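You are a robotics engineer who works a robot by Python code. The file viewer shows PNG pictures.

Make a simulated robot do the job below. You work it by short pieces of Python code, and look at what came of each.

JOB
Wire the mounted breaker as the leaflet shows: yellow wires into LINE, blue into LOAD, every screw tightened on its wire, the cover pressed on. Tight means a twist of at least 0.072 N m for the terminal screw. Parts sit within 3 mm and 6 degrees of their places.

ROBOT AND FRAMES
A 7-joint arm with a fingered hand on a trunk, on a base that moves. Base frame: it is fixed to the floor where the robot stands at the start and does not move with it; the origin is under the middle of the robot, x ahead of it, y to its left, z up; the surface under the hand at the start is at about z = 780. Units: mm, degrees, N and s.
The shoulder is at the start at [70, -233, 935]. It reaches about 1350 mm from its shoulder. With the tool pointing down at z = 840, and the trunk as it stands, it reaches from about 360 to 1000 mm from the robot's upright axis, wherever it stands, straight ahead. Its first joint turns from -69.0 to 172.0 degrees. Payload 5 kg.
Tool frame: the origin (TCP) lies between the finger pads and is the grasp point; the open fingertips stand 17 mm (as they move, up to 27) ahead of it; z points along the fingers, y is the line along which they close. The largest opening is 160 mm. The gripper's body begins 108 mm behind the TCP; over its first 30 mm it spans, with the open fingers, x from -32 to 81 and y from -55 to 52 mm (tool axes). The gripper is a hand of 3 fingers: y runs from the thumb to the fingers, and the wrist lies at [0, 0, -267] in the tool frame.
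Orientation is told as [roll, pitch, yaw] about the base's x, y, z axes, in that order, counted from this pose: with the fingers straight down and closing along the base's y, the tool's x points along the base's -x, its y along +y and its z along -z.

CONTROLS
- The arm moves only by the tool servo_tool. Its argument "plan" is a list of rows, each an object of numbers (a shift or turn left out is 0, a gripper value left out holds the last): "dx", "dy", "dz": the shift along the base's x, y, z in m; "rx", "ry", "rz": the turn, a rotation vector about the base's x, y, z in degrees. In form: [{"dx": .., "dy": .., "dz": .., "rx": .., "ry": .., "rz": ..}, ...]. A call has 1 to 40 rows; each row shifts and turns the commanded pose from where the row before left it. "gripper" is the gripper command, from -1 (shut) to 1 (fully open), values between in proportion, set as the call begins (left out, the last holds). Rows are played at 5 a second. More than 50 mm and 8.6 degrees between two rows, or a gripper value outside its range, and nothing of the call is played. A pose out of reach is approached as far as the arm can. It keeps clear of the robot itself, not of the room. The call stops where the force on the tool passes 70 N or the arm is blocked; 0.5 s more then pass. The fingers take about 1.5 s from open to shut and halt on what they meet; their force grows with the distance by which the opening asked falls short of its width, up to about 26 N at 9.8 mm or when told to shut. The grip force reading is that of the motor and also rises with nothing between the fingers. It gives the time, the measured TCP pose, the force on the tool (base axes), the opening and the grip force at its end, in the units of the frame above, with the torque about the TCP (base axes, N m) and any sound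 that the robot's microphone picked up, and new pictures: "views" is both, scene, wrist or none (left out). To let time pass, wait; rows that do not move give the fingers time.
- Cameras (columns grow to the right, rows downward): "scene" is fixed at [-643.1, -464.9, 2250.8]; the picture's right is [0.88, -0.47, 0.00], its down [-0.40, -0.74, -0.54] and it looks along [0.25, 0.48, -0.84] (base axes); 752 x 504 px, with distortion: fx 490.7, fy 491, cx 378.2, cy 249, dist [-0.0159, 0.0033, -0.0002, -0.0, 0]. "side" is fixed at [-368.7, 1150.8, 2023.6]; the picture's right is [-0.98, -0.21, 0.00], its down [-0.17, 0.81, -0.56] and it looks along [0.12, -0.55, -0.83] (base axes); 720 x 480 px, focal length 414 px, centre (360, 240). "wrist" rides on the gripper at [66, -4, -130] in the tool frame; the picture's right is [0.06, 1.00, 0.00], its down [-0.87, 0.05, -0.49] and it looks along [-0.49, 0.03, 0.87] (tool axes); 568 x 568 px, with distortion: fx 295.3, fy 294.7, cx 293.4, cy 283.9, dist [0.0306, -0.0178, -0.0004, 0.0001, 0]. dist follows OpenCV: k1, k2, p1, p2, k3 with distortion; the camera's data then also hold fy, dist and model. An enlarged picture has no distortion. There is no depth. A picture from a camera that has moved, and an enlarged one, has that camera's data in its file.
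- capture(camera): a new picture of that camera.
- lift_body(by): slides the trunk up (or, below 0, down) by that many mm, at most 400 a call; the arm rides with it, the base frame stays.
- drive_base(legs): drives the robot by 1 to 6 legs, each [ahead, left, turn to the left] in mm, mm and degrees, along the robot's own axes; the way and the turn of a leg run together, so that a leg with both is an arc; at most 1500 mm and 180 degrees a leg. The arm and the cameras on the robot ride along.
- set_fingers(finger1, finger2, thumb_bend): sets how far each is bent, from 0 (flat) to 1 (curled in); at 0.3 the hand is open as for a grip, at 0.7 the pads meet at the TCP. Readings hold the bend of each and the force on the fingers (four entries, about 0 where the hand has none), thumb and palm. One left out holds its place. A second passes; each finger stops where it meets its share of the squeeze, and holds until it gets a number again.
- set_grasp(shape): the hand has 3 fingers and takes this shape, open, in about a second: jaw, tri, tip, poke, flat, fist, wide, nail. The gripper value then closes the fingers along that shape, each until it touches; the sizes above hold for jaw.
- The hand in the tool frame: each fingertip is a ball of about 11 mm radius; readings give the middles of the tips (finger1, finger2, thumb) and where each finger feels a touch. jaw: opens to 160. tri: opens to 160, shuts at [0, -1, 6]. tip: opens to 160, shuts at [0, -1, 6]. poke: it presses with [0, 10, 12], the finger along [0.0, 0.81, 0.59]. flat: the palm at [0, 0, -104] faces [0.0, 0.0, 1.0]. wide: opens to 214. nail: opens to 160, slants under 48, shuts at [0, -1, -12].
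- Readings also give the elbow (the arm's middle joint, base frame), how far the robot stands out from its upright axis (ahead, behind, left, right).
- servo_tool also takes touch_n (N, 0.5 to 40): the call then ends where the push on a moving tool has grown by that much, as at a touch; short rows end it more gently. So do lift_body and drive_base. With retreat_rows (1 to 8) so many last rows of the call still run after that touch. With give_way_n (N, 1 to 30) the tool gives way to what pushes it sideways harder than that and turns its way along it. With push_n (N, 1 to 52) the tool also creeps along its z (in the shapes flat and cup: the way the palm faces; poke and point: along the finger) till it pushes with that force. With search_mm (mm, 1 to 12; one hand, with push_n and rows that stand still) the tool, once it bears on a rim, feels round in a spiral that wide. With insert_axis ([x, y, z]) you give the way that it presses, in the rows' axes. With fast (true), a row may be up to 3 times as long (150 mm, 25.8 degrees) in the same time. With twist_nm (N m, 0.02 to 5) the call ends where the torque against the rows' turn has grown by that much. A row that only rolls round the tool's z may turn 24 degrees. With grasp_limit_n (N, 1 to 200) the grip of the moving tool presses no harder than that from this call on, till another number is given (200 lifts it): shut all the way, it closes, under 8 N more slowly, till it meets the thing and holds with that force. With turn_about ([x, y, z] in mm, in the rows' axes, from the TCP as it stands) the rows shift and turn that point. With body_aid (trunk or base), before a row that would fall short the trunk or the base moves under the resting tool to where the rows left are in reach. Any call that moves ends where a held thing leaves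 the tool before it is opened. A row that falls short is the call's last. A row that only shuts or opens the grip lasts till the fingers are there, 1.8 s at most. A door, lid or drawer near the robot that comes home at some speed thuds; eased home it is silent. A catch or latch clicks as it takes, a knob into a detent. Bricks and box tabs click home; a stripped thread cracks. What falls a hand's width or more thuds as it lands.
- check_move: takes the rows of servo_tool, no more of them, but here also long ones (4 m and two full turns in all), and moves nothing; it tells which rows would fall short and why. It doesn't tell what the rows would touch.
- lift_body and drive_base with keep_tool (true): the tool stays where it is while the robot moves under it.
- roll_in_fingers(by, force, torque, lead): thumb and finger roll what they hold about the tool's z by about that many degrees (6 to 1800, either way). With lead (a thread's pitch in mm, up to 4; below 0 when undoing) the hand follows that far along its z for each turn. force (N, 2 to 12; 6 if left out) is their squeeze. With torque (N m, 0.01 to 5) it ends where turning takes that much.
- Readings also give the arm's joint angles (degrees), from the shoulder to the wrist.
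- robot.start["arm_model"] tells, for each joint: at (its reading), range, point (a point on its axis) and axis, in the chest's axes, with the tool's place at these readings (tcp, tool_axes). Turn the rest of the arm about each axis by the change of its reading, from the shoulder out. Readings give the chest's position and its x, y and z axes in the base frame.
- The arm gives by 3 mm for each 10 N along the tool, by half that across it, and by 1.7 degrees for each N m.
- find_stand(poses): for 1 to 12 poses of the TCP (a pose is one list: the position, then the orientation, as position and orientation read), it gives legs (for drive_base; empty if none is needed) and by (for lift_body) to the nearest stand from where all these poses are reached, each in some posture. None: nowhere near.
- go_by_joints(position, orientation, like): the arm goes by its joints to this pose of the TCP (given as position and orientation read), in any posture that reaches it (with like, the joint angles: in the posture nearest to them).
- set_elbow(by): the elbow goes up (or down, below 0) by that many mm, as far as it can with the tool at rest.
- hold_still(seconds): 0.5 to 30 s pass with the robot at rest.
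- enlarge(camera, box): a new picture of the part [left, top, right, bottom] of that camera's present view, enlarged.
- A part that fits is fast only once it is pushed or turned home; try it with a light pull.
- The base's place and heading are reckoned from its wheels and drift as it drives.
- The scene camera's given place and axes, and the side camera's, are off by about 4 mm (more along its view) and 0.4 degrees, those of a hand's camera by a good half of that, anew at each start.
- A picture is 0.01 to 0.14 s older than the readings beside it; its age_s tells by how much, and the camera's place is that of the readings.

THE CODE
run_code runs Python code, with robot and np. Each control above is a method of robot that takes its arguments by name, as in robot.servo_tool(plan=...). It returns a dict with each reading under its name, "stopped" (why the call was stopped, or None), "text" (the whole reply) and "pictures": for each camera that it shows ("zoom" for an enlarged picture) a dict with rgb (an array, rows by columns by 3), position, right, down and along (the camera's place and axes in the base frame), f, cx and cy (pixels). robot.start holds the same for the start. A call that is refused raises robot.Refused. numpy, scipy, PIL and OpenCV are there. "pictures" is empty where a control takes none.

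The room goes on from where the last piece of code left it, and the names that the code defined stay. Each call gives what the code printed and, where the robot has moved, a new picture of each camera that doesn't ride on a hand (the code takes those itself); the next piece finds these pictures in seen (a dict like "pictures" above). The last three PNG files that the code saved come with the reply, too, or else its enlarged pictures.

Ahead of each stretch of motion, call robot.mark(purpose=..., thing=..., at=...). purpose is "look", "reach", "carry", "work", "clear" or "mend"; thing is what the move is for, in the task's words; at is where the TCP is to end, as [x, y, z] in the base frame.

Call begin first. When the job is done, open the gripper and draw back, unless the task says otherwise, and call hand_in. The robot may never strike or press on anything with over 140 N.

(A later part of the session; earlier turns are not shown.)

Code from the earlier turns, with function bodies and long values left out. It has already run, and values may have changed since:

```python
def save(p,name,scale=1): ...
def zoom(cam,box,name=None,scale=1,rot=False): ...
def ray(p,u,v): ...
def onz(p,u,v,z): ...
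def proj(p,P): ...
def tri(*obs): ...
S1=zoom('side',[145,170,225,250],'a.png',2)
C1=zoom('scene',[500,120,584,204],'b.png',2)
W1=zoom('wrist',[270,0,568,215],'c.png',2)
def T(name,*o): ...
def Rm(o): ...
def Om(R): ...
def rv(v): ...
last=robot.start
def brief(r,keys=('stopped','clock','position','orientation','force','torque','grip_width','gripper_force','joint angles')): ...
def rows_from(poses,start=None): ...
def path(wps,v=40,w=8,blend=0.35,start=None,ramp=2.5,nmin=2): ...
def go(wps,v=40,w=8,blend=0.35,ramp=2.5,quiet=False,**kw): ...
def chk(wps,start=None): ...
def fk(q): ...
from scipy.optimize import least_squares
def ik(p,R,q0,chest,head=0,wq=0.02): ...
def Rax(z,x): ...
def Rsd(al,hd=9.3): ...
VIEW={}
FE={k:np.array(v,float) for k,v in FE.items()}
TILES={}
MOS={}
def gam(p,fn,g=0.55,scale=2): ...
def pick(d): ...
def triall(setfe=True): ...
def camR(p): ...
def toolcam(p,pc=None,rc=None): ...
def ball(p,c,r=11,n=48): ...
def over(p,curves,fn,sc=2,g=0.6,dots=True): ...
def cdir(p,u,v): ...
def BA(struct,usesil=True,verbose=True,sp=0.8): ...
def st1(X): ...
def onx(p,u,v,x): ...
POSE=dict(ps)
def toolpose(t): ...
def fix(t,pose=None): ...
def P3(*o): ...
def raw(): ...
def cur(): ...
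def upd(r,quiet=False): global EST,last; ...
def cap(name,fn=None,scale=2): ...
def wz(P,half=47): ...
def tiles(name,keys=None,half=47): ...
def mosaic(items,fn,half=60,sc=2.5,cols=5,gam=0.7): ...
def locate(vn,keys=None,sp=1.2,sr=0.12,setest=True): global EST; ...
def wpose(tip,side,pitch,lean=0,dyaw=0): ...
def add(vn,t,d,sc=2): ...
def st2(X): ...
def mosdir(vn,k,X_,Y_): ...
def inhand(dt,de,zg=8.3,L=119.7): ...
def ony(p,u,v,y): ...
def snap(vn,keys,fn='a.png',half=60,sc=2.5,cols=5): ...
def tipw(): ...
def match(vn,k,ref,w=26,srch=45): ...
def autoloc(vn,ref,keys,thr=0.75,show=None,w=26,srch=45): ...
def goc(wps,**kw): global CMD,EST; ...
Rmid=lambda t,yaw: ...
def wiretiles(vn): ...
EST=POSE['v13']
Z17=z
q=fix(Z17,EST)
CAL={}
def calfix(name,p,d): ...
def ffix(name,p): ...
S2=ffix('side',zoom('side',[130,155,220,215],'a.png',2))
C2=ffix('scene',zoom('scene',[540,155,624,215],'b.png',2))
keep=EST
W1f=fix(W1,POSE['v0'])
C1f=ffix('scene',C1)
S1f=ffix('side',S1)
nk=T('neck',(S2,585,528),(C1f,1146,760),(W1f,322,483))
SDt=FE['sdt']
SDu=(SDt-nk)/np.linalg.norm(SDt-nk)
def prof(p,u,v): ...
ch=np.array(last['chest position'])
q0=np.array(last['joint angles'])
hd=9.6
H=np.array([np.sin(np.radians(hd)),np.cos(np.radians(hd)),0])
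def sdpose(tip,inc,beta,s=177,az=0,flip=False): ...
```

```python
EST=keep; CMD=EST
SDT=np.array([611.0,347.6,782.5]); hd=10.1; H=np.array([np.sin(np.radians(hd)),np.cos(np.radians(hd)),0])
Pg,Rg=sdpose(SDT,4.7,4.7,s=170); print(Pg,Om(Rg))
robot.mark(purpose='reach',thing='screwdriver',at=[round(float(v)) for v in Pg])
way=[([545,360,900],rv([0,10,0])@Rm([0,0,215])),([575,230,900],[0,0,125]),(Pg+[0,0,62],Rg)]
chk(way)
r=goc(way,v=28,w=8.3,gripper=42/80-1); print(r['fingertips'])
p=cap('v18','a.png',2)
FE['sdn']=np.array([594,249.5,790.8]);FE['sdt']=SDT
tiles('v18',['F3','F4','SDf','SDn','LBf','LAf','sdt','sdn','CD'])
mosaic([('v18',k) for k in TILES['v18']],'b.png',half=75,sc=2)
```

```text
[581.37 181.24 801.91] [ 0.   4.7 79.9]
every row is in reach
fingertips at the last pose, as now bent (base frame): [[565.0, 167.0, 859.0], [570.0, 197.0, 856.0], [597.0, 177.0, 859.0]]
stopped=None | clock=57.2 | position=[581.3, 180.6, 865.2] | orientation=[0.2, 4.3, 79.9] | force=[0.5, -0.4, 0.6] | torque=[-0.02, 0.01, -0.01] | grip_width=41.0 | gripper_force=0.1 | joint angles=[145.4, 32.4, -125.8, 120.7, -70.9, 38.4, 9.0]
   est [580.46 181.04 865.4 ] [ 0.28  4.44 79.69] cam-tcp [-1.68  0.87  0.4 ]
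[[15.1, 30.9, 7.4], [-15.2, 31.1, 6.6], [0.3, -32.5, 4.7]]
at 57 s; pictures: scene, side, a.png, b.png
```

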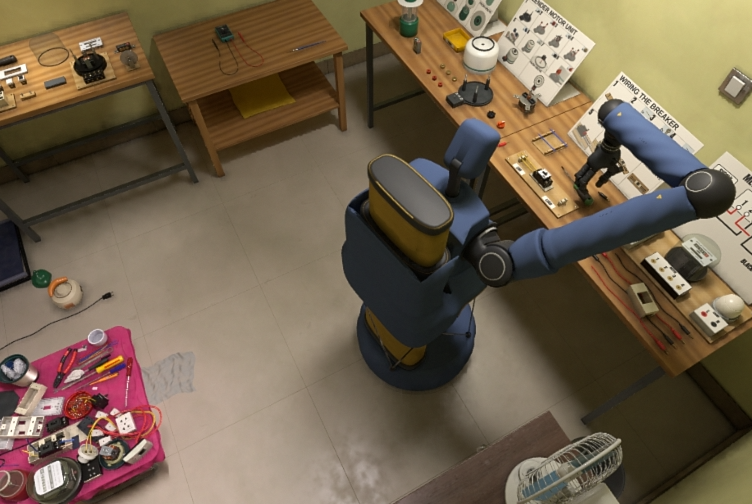

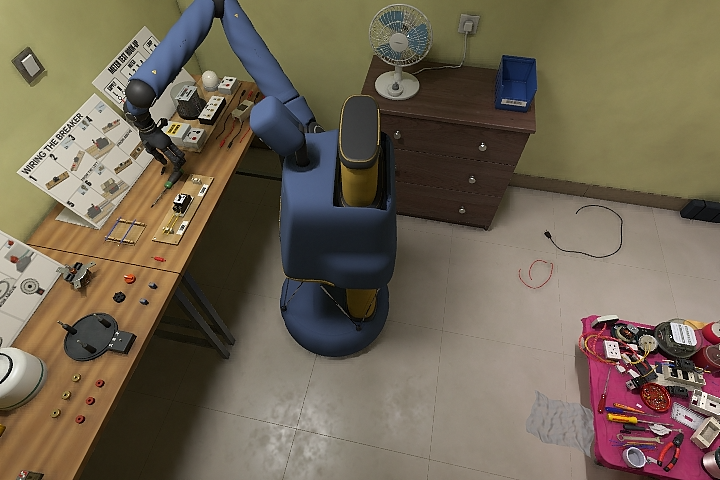

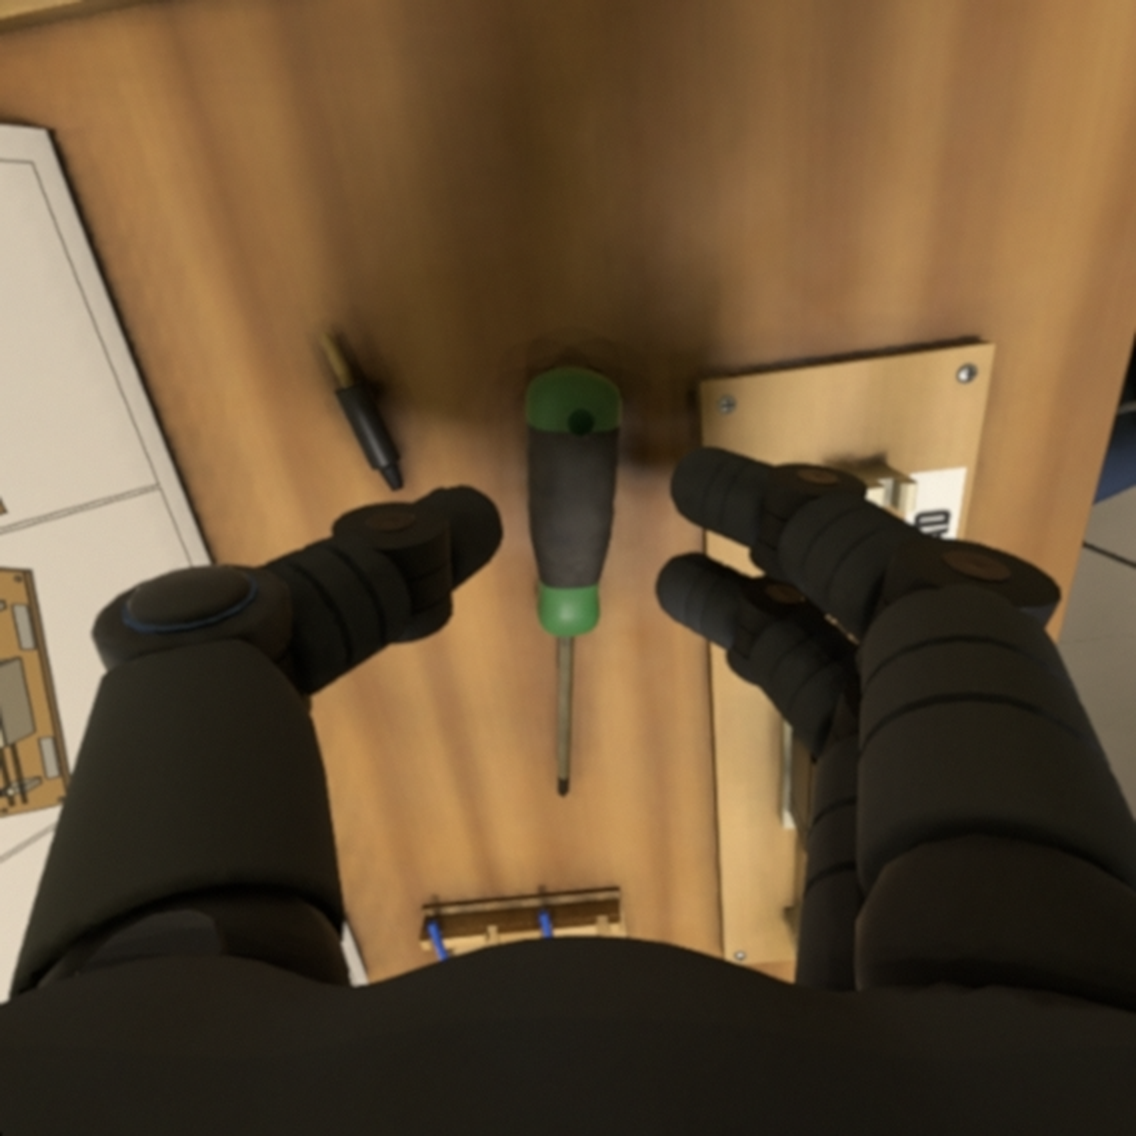

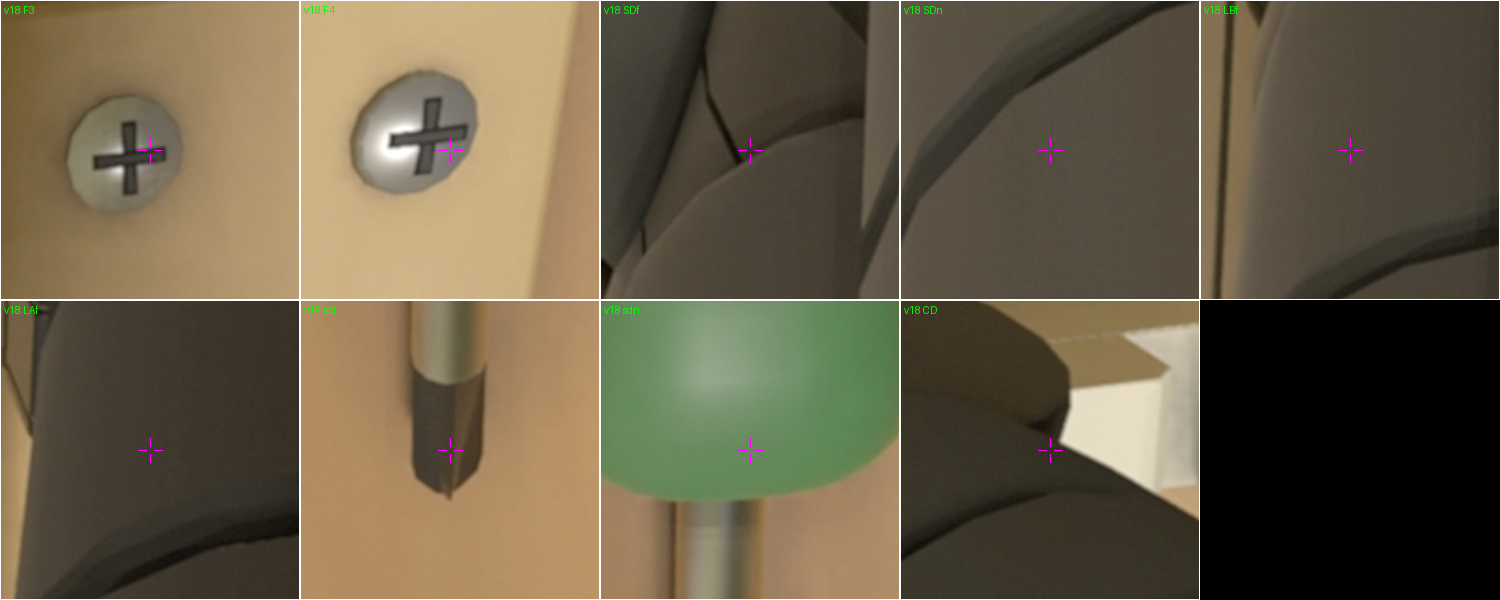

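```python
pick({('v18','F3'):(130,158),('v18','F4'):(428,136)})
tip18=MOS[('v18','sdt')]; t18=TILES['v18']['sdt']
for k in('F1','b1e','b2e'): TILES['v18'][k]=wz(FE[k])
mosaic([('v18',k) for k in('F1','b1e','b2e')],'b.png',half=75,sc=2)
ZH=wz([584,195,796],80); gam(ZH,'a.png',0.6,2)
C3=ffix('scene',zoom('scene',[545,160,620,215],'c.png',2))
```

```text
at 57 s; pictures: b.png, a.png, c.png
```

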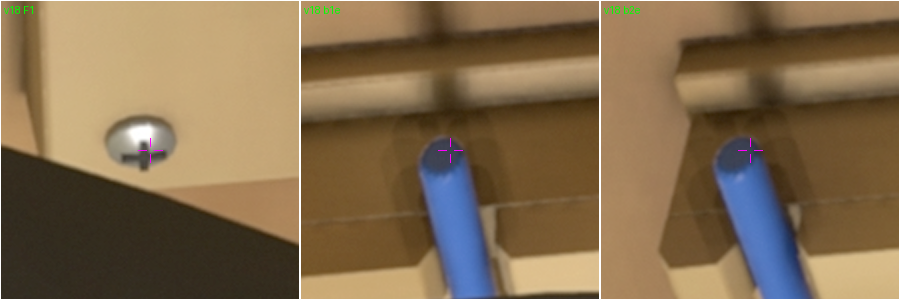

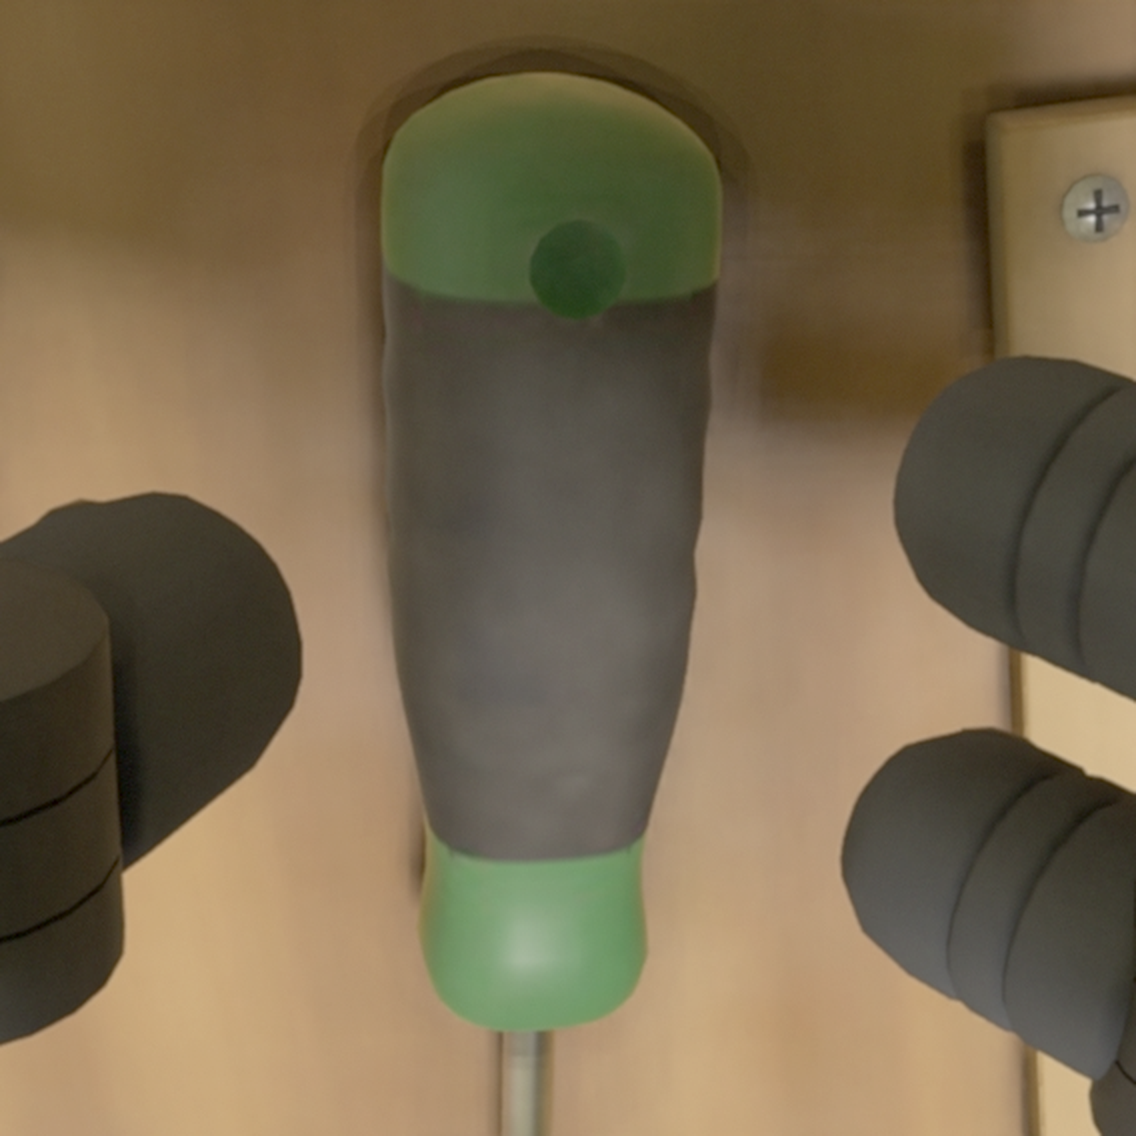

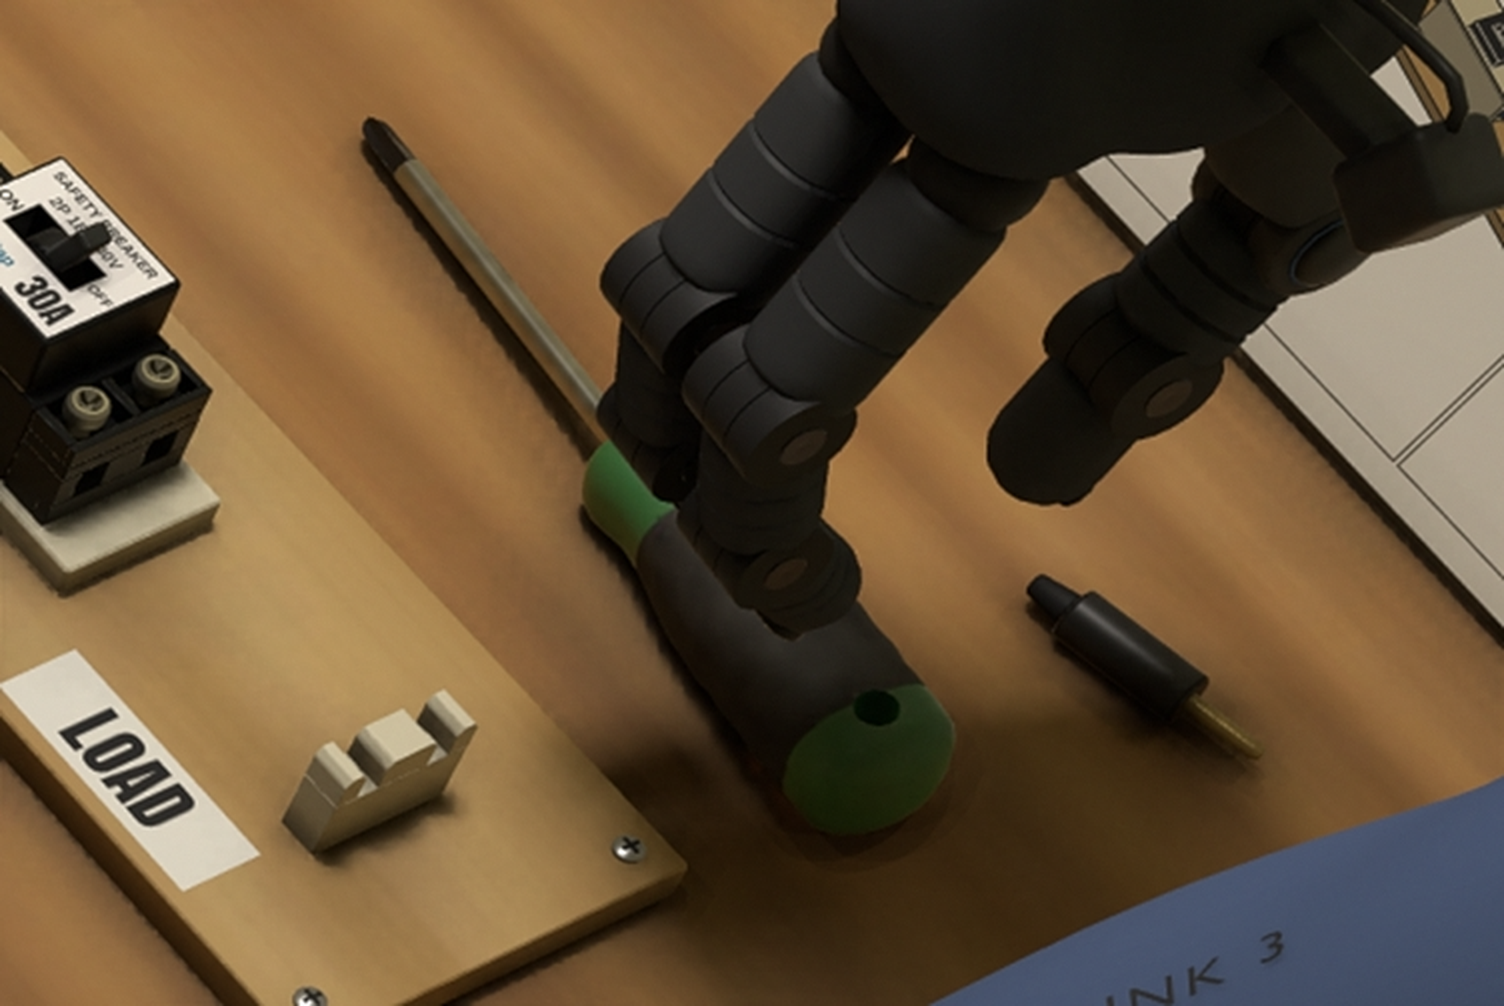

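```python
pick({('v18','F1'):(144,156),('v18','b1e'):(442,157),('v18','b2e'):(737,157)})
FE['F3']=T('F3',(S2,987,327),(C3,629,846)); FE['F4']=T('F4',(S2,1293,377),(C3,310,998))
print('by symmetry', FE['F1']+np.array([0.31/82*312,-312,0]), FE['F2']+np.array([0.31/82*312,-312,0]))
FE['F3'][2]=FE['F4'][2]=792.2
locate('v18')
ZHf=fix(ZH,EST); t18f=fix(t18,EST)
u,v,s_,cx_,cy_=tip18
tipX,res=tri((t18f,u+(449-cx_)/s_,v+(490-cy_)/s_),(S1f,157.5,227.5),(C3,368/2,118/2));print('tip',tipX,res)
T('hole',(ZHf,578,268),(S2,775,226),(C3,877,707))
# silhouette pairs: the axis is equidistant from both tangent rays
PAIRS=[(ZHf,(384,265),(719,278)),(ZHf,(392,600),(695,600)),(ZHf,(427,820),(643,838)),(ZHf,(421,930),(647,945)),(ZHf,(502,1100),(550,1100)),
(S2,(728,222),(846,305)),(S2,(598,415),(691,481)),(C3,(782,770),(923,685)),(C3,(396,176),(418,160)),(C1f,(1163,840),(1226,796)),(S1f,(335,410),(351,421))]
def sdist(p,uv,A,u):
    o,d=ray(p,(uv[0]-.5)/2,(uv[1]-.5)/2);n=np.cross(d,u);n/=np.linalg.norm(n);s=np.linalg.solve(np.array([d,-u,-n]).T,A-o);return (o-A)@n,-s[1]
def fax(x):
    A=np.array([x[0],tipX[1],x[1]]);u=A-np.array([x[2],170,x[3]]);u/=np.linalg.norm(u);return A,u
def f(x):
    A,u=fax(x);return [sdist(p,a,A,u)[0]+sdist(p,b,A,u)[0] for p,a,b in PAIRS]+list((A-tipX)[[0,2]])
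s=least_squares(f,[611,782,580,796]);SDT,SDU=fax(s.x);print(SDT,SDU,s.x,np.round(s.fun,1),np.degrees(np.arcsin(SDU[2])),np.degrees(np.arctan2(SDU[0],SDU[1])))
for p,a,b in PAIRS: print(np.round([sdist(p,a,SDT,SDU),sdist(p,b,SDT,SDU)],1).tolist())
print('end',sdist(ZHf,(545,72),SDT,SDU))
print('board far edge',onz(ZHf,992/2,115/2,790.5),onz(C3,686/2,868/2,790.5),'table',T('board foot',(C3,683,888),(ZHf,985,118)))
```

```text
F3 [527.22 164.44 790.49] [0.24, 0.24]
F4 [445.09 164.35 790.63] [0.27, 0.27]
by symmetry [527.   165.04 792.2 ] [445.   164.73 792.22]
v18 located [579.83 180.77 864.94] [ 0.31  4.43 79.72] corr [-0.63 -0.27 -0.46  0.01  0.03  0.03] rms 0.14
tip [610.39 347.95 785.41] [0.28, 0.43, 0.47]
hole [578.75 160.02 810.89] [0.33, 0.34, 0.44]
[610.74 347.95 785.45] [ 0.16  0.99 -0.06] [610.74 785.45 582.65 796.79] [ 0.  -0.2  0.1 -0.3  0.5 -0.3 -0.2  0.3 -0.1  0.2  0.1  0.3  0. ] -3.6026425510326563 8.969797265733808
[[16.3, 187.9], [-16.3, 187.8]]
[[15.8, 152.6], [-16.1, 153.7]]
[[12.2, 125.8], [-12.0, 124.3]]
[[12.9, 111.3], [-13.2, 110.1]]
[[3.2, 86.8], [-2.6, 86.9]]
[[16.4, 190.6], [-16.7, 190.3]]
[[12.8, 128.1], [-13.0, 127.4]]
[[-15.4, 185.6], [15.7, 188.0]]
[[-2.8, 16.1], [2.7, 16.1]]
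[[-11.3, 124.7], [11.4, 124.9]]
[[2.9, 16.1], [-2.8, 15.9]]
end (np.float64(1.1830873099891857), np.float64(206.24489192059562))
board foot [536.49 155.34 781.76] [0.7, 0.7]
board far edge [537.02 154.53 790.5 ] [533.47 154.4  790.5 ] table [536.49 155.34 781.76]
at 57 s; pictures: none, as the robot has not moved
```

```python
hd=8.97; H=np.array([np.sin(np.radians(hd)),np.cos(np.radians(hd)),0])
SD0=(SDT.copy(),SDU.copy())
Pg,Rg=sdpose(SDT,3.6,3.6,s=170); Pg=Pg+Rg[:,1]*0.7; print(Pg,Om(Rg))
CMD=(CMD[0]+0.6*(EST[0]-CMD[0]),EST[1])
r=goc([(Pg+[0,0,25],Rg),(Pg,Rg)],v=12); print(r['finger forces'],r.get('touch'))
autoloc('v19',['v18'],['F3','F4','b1e','b2e'])
print('axis in tool',EST[1].T@(SDT-170*SDU-EST[0]),EST[1].T@SDU)
save(cap('_'),'a.png',1.5)
```

```text
[583.64 180.81 801.61] [-0.    3.6  81.03]
stopped=None | clock=59.3 | position=[582.9, 180.4, 801.6] | orientation=[0.1, 3.3, 81.2] | force=[-0.9, -0.5, -0.6] | torque=[0.0, -0.03, 0.02] | grip_width=41.0 | gripper_force=0.0 | joint angles=[140.6, 33.8, -126.7, 123.6, -67.4, 31.5, 10.8]
   est [582.73 181.23 801.44] [ 0.04  3.33 81.13] cam-tcp [-0.35  1.66 -0.32]
[0.0, 0.1, 0.0, 0.0, 0.0, 0.1] None
{'F3': 0.86, 'b1e': 0.65, 'b2e': 0.01}
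axis in tool [ 0.31 -1.67  5.34] [-1. -0.  0.]
at 59 s; pictures: scene, side, a.png
```

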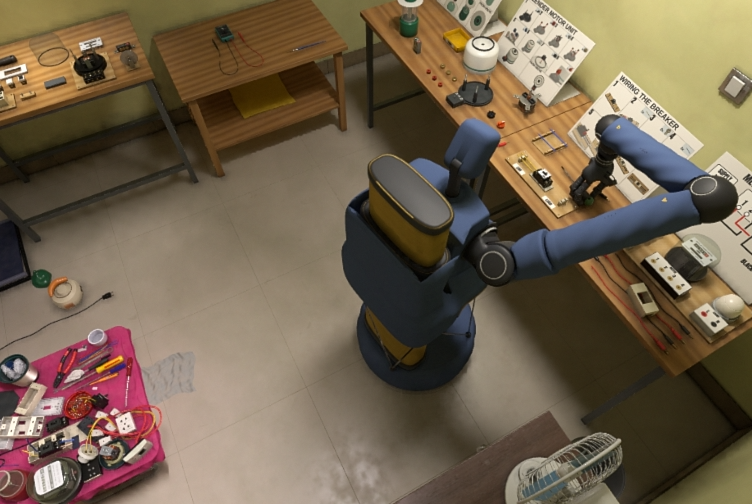

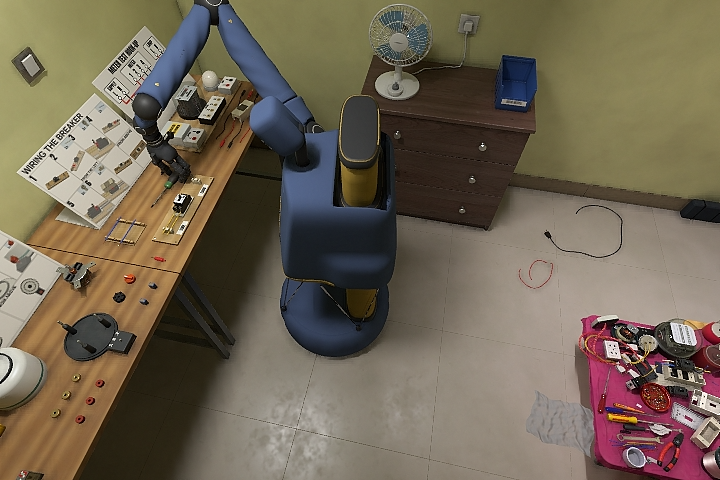

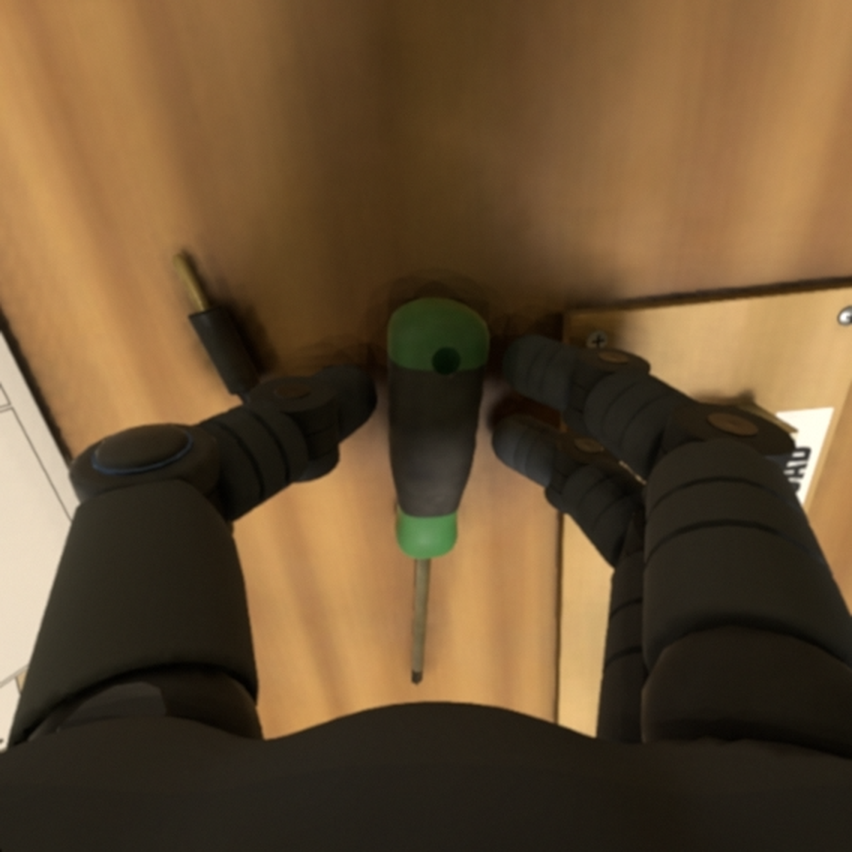

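```python
E0=CMD
r=upd(robot.servo_tool(plan=[{}],gripper=-1,grasp_limit_n=3.5)); print(r['finger forces'],r.get('touch'),r['fingertips'])
for i in range(3):
    if min(r['finger forces'][0],r['finger forces'][1])>0.5: break
    r=upd(robot.hold_still(seconds=0.5)); print(r['finger forces'],r.get('touch'),r['fingertips'])
assert r['finger forces'][4]>1.2
CMD=E0
P1,_=sdpose(SDT,16,3.6,s=170); P1=P1+Rg[:,1]*0.7
robot.mark(purpose='carry',thing='screwdriver',at=[round(float(v)) for v in P1])
r=goc([(P1,Rg)],v=8); print(r['finger forces'],r.get('touch'),r['fingertips'])
S3=ffix('side',zoom('side',[130,150,220,215],'b.png',1.7))
save(cap('_'),'a.png',1.5)
```

```text
stopped=None | clock=60.4 | position=[583.0, 180.5, 801.6] | orientation=[0.1, 3.3, 81.3] | force=[-0.1, 0.4, 0.7] | torque=[0.0, 0.01, 0.03] | grip_width=27.9 | gripper_force=3.0 | joint angles=[140.6, 33.8, -126.7, 123.6, -67.4, 31.5, 10.7]
   est [582.85 181.3  801.45] [ 0.05  3.32 81.17] cam-tcp [-0.3  1.6 -0.3]
[0.9, 3.0, 0.1, 0.1, 3.8, 0.0] [[8.9, 16.4, 4.3], [-15.1, 14.9, 4.7], [-0.5, -17.0, 6.0]] [[15.4, 23.2, 6.2], [-15.1, 24.9, 7.3], [-0.4, -27.1, 5.0]]
stopped=None | clock=62.1 | position=[584.9, 186.5, 838.4] | orientation=[0.0, 3.4, 81.2] | force=[-0.3, 0.4, -1.6] | torque=[0.0, -0.01, 0.02] | grip_width=26.5 | gripper_force=3.5 | joint angles=[143.2, 32.9, -126.0, 121.7, -68.7, 35.3, 9.5]
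   est [584.77 186.45 838.58] [ 0.06  3.37 81.19] cam-tcp [-0.25 -0.1   0.35]
[1.2, 2.1, 0.1, 0.0, 3.0, 0.0] [[10.1, 14.9, 7.2], [-14.7, 15.1, 5.7], [-0.3, -15.6, 5.9]] [[14.7, 21.6, 6.4], [-15.1, 24.9, 7.3], [-0.4, -27.1, 5.0]]
at 62 s; pictures: scene, side, b.png, a.png
```

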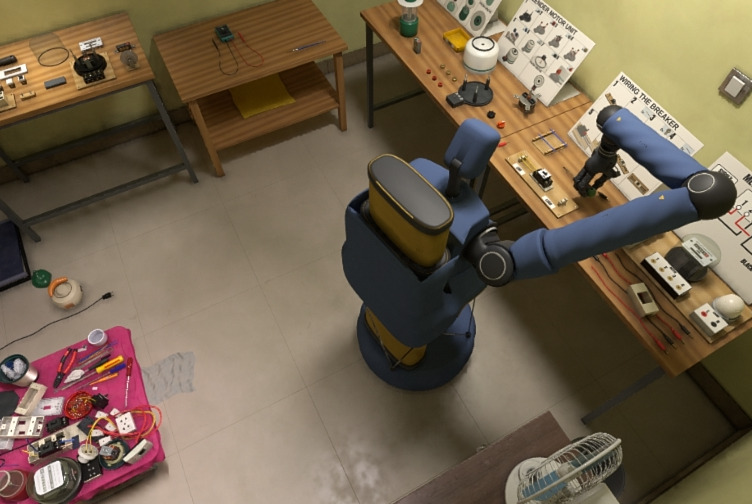

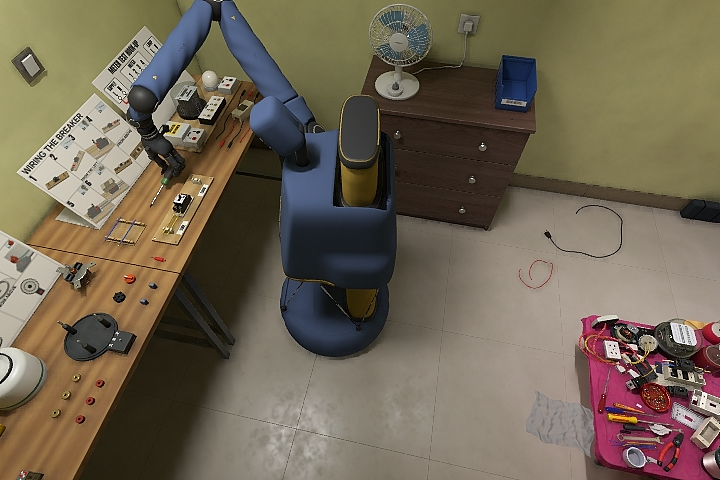

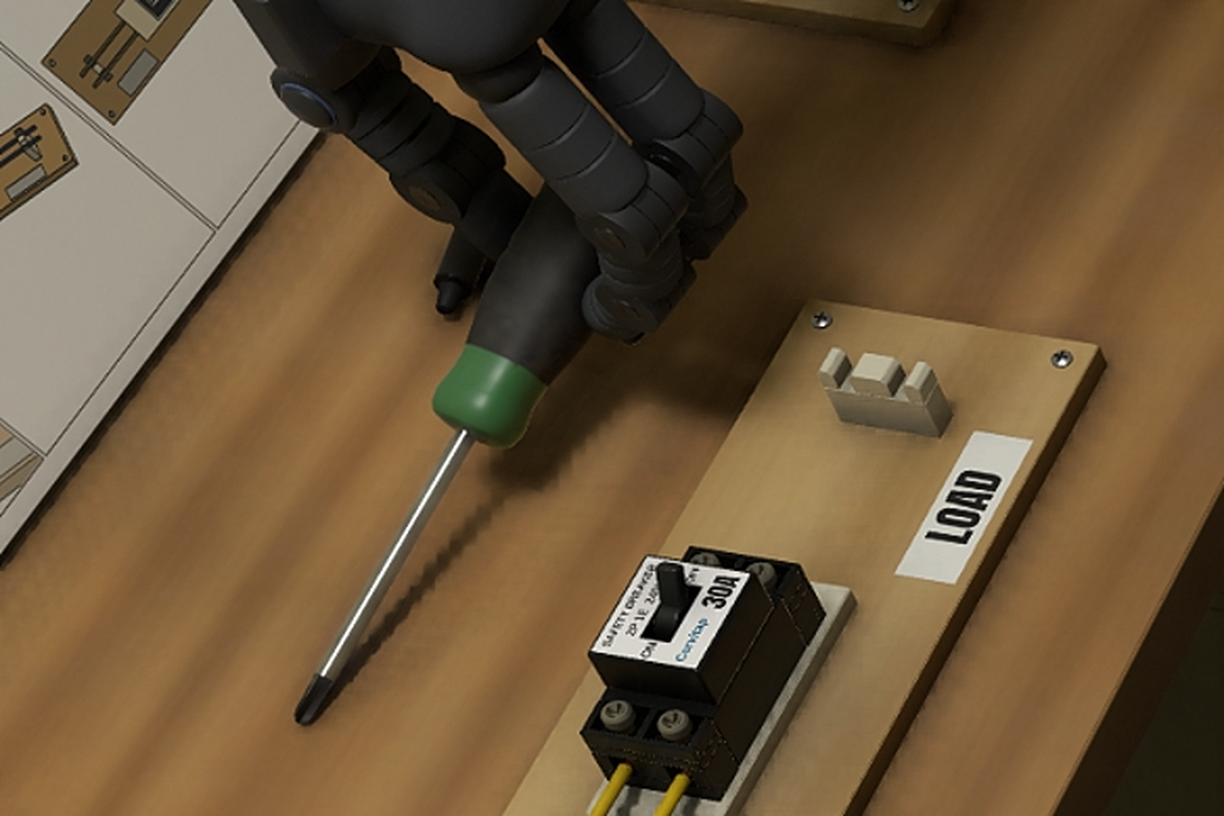

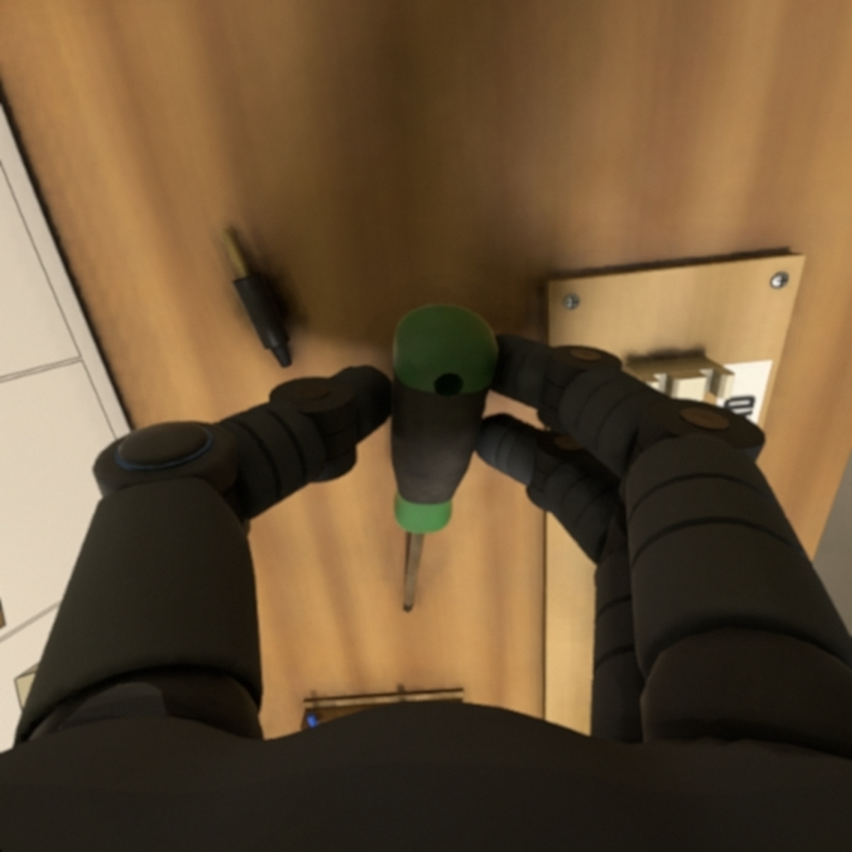

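```python
autoloc('v20',['v18'],['F3','F4','F1'])
def sdview(tipw_,name='a.png'):
    zt=wz(tipw_); zh=wz(EST[0]+EST[1]@np.array([0,0,6.]),85); gam(zt,'a.png',0.6,1.5); gam(zh,'b.png',0.6,2); return zt,zh
zt,zh=sdview([618,346,782])
print(tri((fix(zt,EST),284,284),(S3,301/1.7,720/1.7)))
print(onz(S3,301/1.7,720/1.7,781.5))
```

```text
{'F3': 0.96, 'F4': 0.99, 'F1': 0.19}
v20 located [583.76 186.12 838.62] [ 0.07  3.37 81.11] corr [-1.01 -0.33  0.04 -0.    0.02 -0.08] rms 0.11
(array([617.75, 344.41, 782.09]), [0.09, 0.09])
[618.12 344.03 781.5 ]
at 62 s; pictures: a.png, b.png
```

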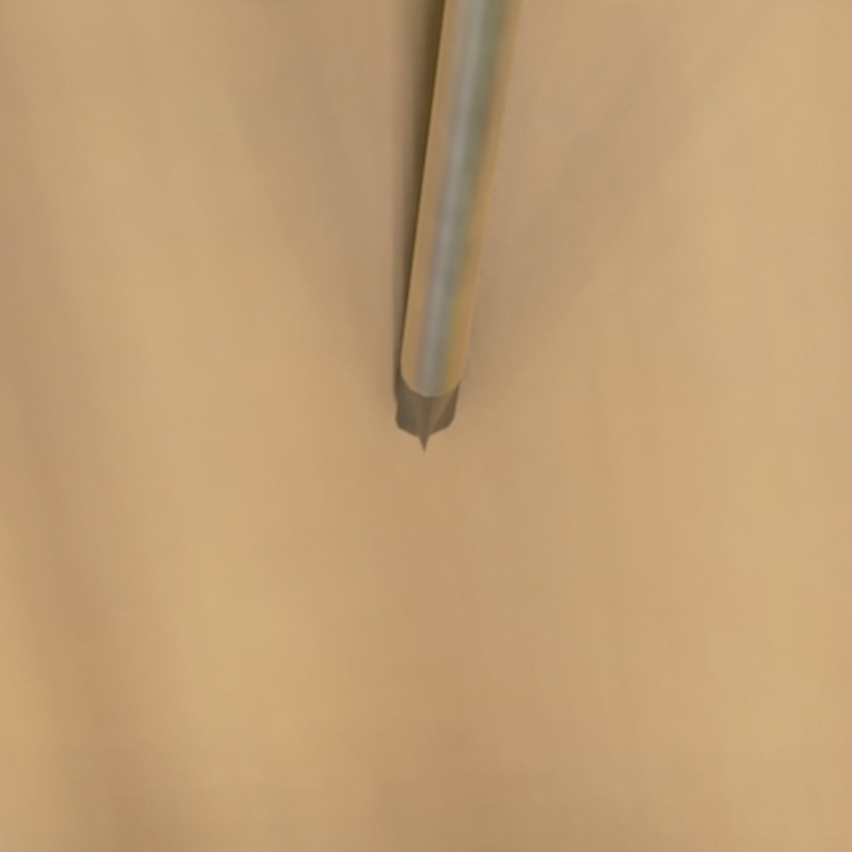

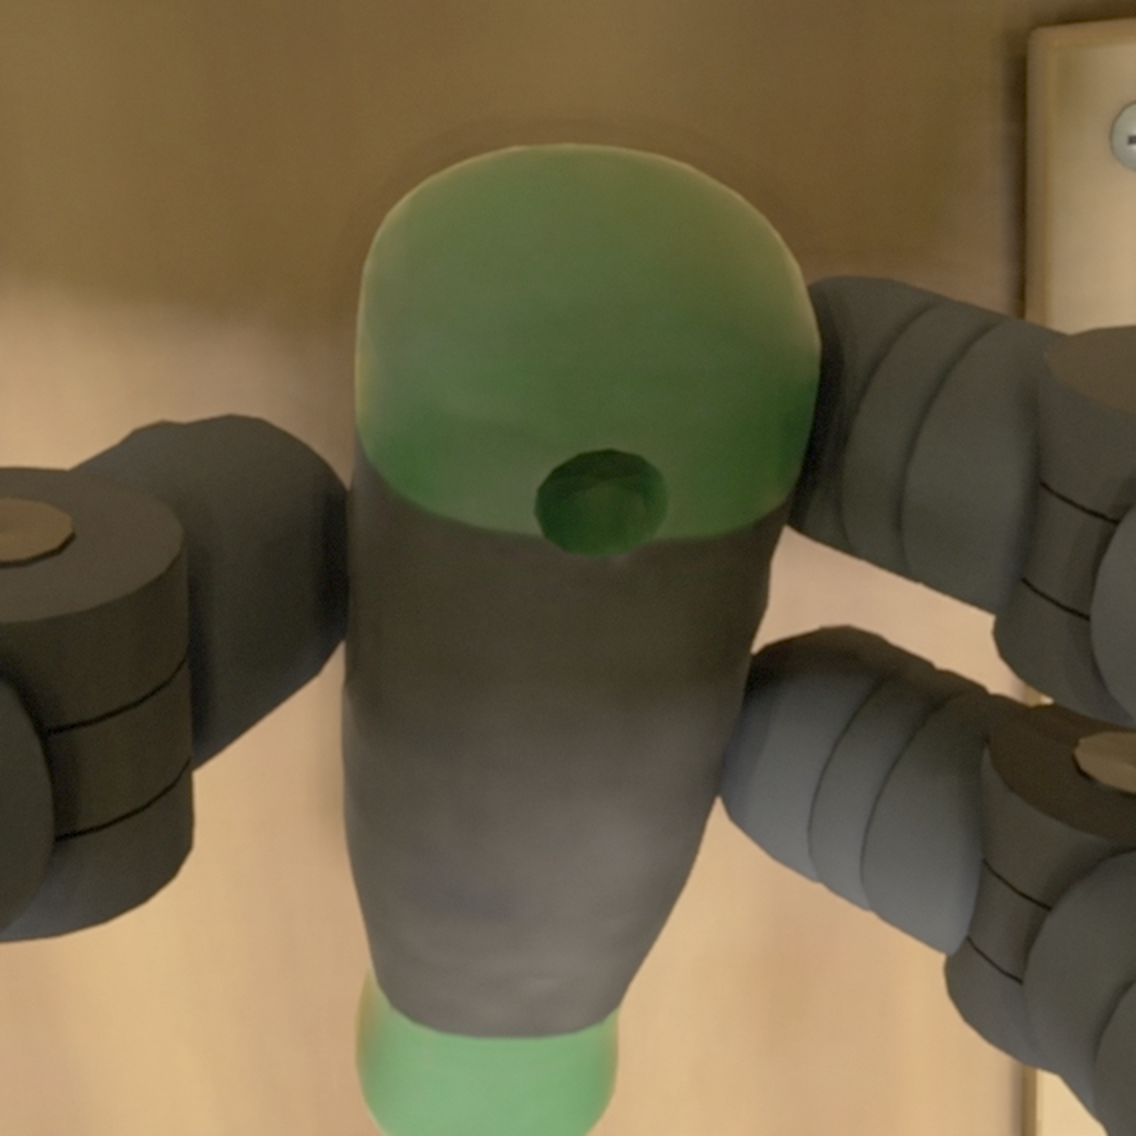

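```python
TIP=np.array([617.8,344.4,781.0])
G=EST[0]+EST[1]@np.array([0,-1.5,6.]); hh=(TIP-G);hh[2]=0;hh/=np.linalg.norm(hh); print(np.linalg.norm(G-TIP),np.degrees(np.arcsin((G-TIP)[2]/np.linalg.norm(G-TIP))))
def arcp(i,s,R): return TIP-hh*s*np.cos(np.radians(i))+np.array([0,0,s*np.sin(np.radians(i))])-R@np.array([0,-1.5,6.])
CMD=EST
way=[(arcp(i,s,Rg),Rg) for i,s in((25,169),(32,168.7),(39,168.3),(46,168),(53,167.5))]
robot.mark(purpose='carry',thing='screwdriver',at=[round(float(v)) for v in way[-1][0]])
r=goc(way,v=10,blend=0.5); print(r['finger forces'],r.get('touch'),r['fingertips'])
S3=ffix('side',zoom('side',[120,140,210,215],'b.png',1.7))
save(cap('_'),'a.png',1.5)
```

```text
170.19326574682054 17.657343428227467
stopped=None | clock=65.1 | position=[598.1, 247.9, 919.9] | orientation=[-0.4, 3.7, 81.3] | force=[-0.1, 0.4, -0.9] | torque=[-0.05, -0.02, 0.01] | grip_width=26.5 | gripper_force=3.6 | joint angles=[146.2, 25.9, -123.1, 113.1, -71.5, 43.6, 7.2]
   est [598.07 248.09 920.19] [-0.27  3.71 81.1 ] cam-tcp [-0.05  0.39  0.59]
[1.3, 2.0, 0.1, 0.1, 2.9, 0.0] [[10.0, 15.0, 6.6], [-15.3, 14.9, 6.5], [0.1, -15.5, 6.1]] [[14.7, 21.6, 6.4], [-15.1, 24.9, 7.3], [-0.4, -27.1, 5.0]]
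at 65 s; pictures: scene, side, b.png, a.png
```

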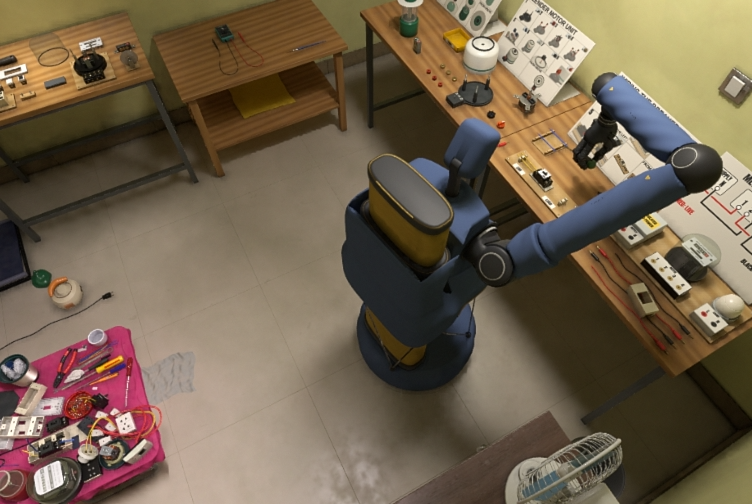

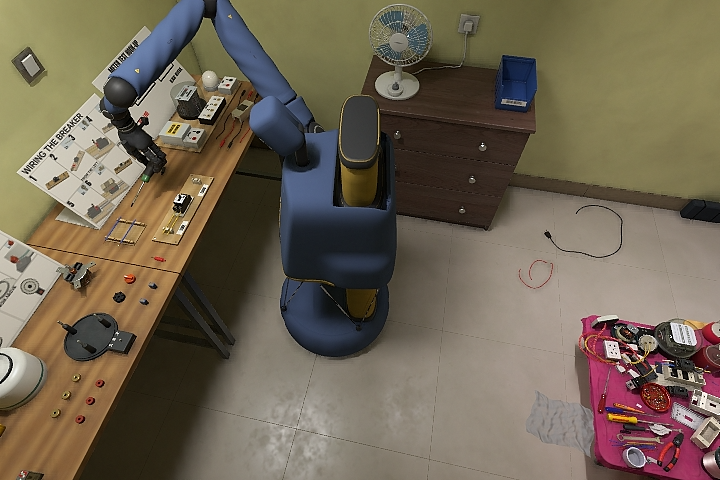

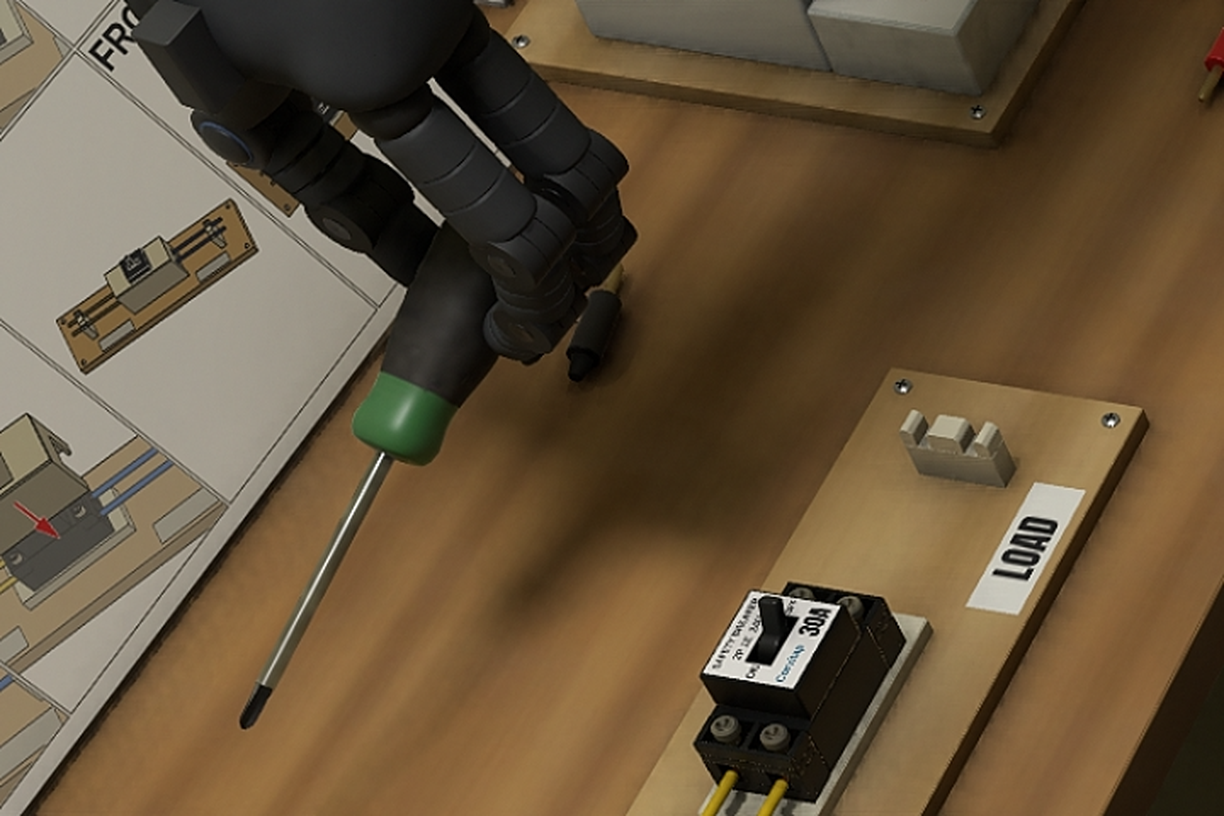

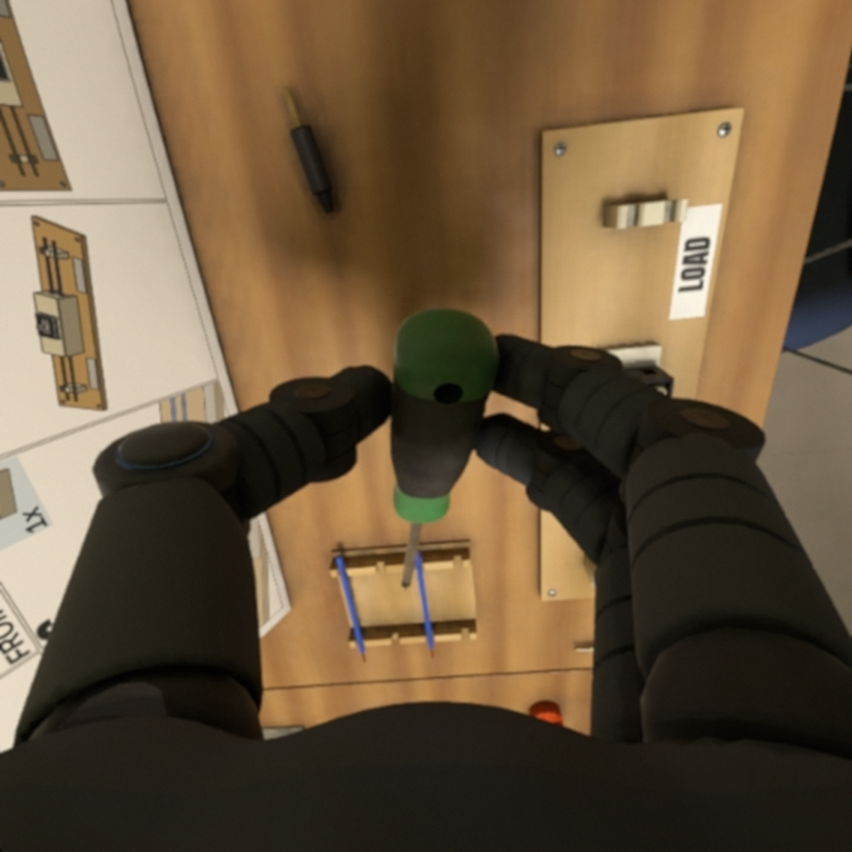

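```python
autoloc('v21',['v18'],['F3','F4','F1','b1e','b2e'],thr=0.8)
pw=fix(cap('_'),EST)
X_,res=tri((pw,405/1.5,585/1.5),(S3,245/1.7,727/1.7)); print(X_,res)
ST=EST[1].T@(X_-EST[0]); print('tip in tool',ST,np.linalg.norm(ST-[0,-1.5,6]))
GC=np.array([0,-1.5,6.])
def footpose(tip,beta):
    R=rv([0,-beta,0])@Rm([0,0,180]); 
    d=R@(ST-GC); R=rv([0,0,180-np.degrees(np.arctan2(d[1],d[0]))])@R
    return np.array(tip,float)-R@ST,R
P,R=footpose([544,340,789],18); print(P,Om(R),R@(ST-GC),R[:,2])
way=[(CMD[0]+[45,40,5],rv([0,-6,0])@Rm([0,0,130])),(P+[0,0,25],R),(P,R)]
chk(way+[([536,340,948],[0,0,180])]);
```

```text
{'F3': 0.82, 'F4': 0.83, 'F1': 0.56, 'b1e': 0.53, 'b2e': 0.63}
v21 located [596.83 247.02 921.05] [-0.23  3.75 81.06] corr [-1.24 -1.08  0.86 -0.03  0.04 -0.04] rms 0.06
[633.46 399.39 848.36] [0.08, 0.08]
tip in tool [-160.63  -12.25   62.38] 170.5764138757574
[678.04 338.36 897.96] [   0.     18.   -175.46] [-135.77   -0.   -103.26] [ 0.31  0.02 -0.95]
every row is in reach
fingertips at the last pose, as now bent (base frame): [[552.0, 318.0, 941.0], [522.0, 316.0, 940.0], [537.0, 367.0, 942.0]]
at 65 s; pictures: scene, side, 505_zoom.png, 507_zoom.png, 509_zoom.png
```

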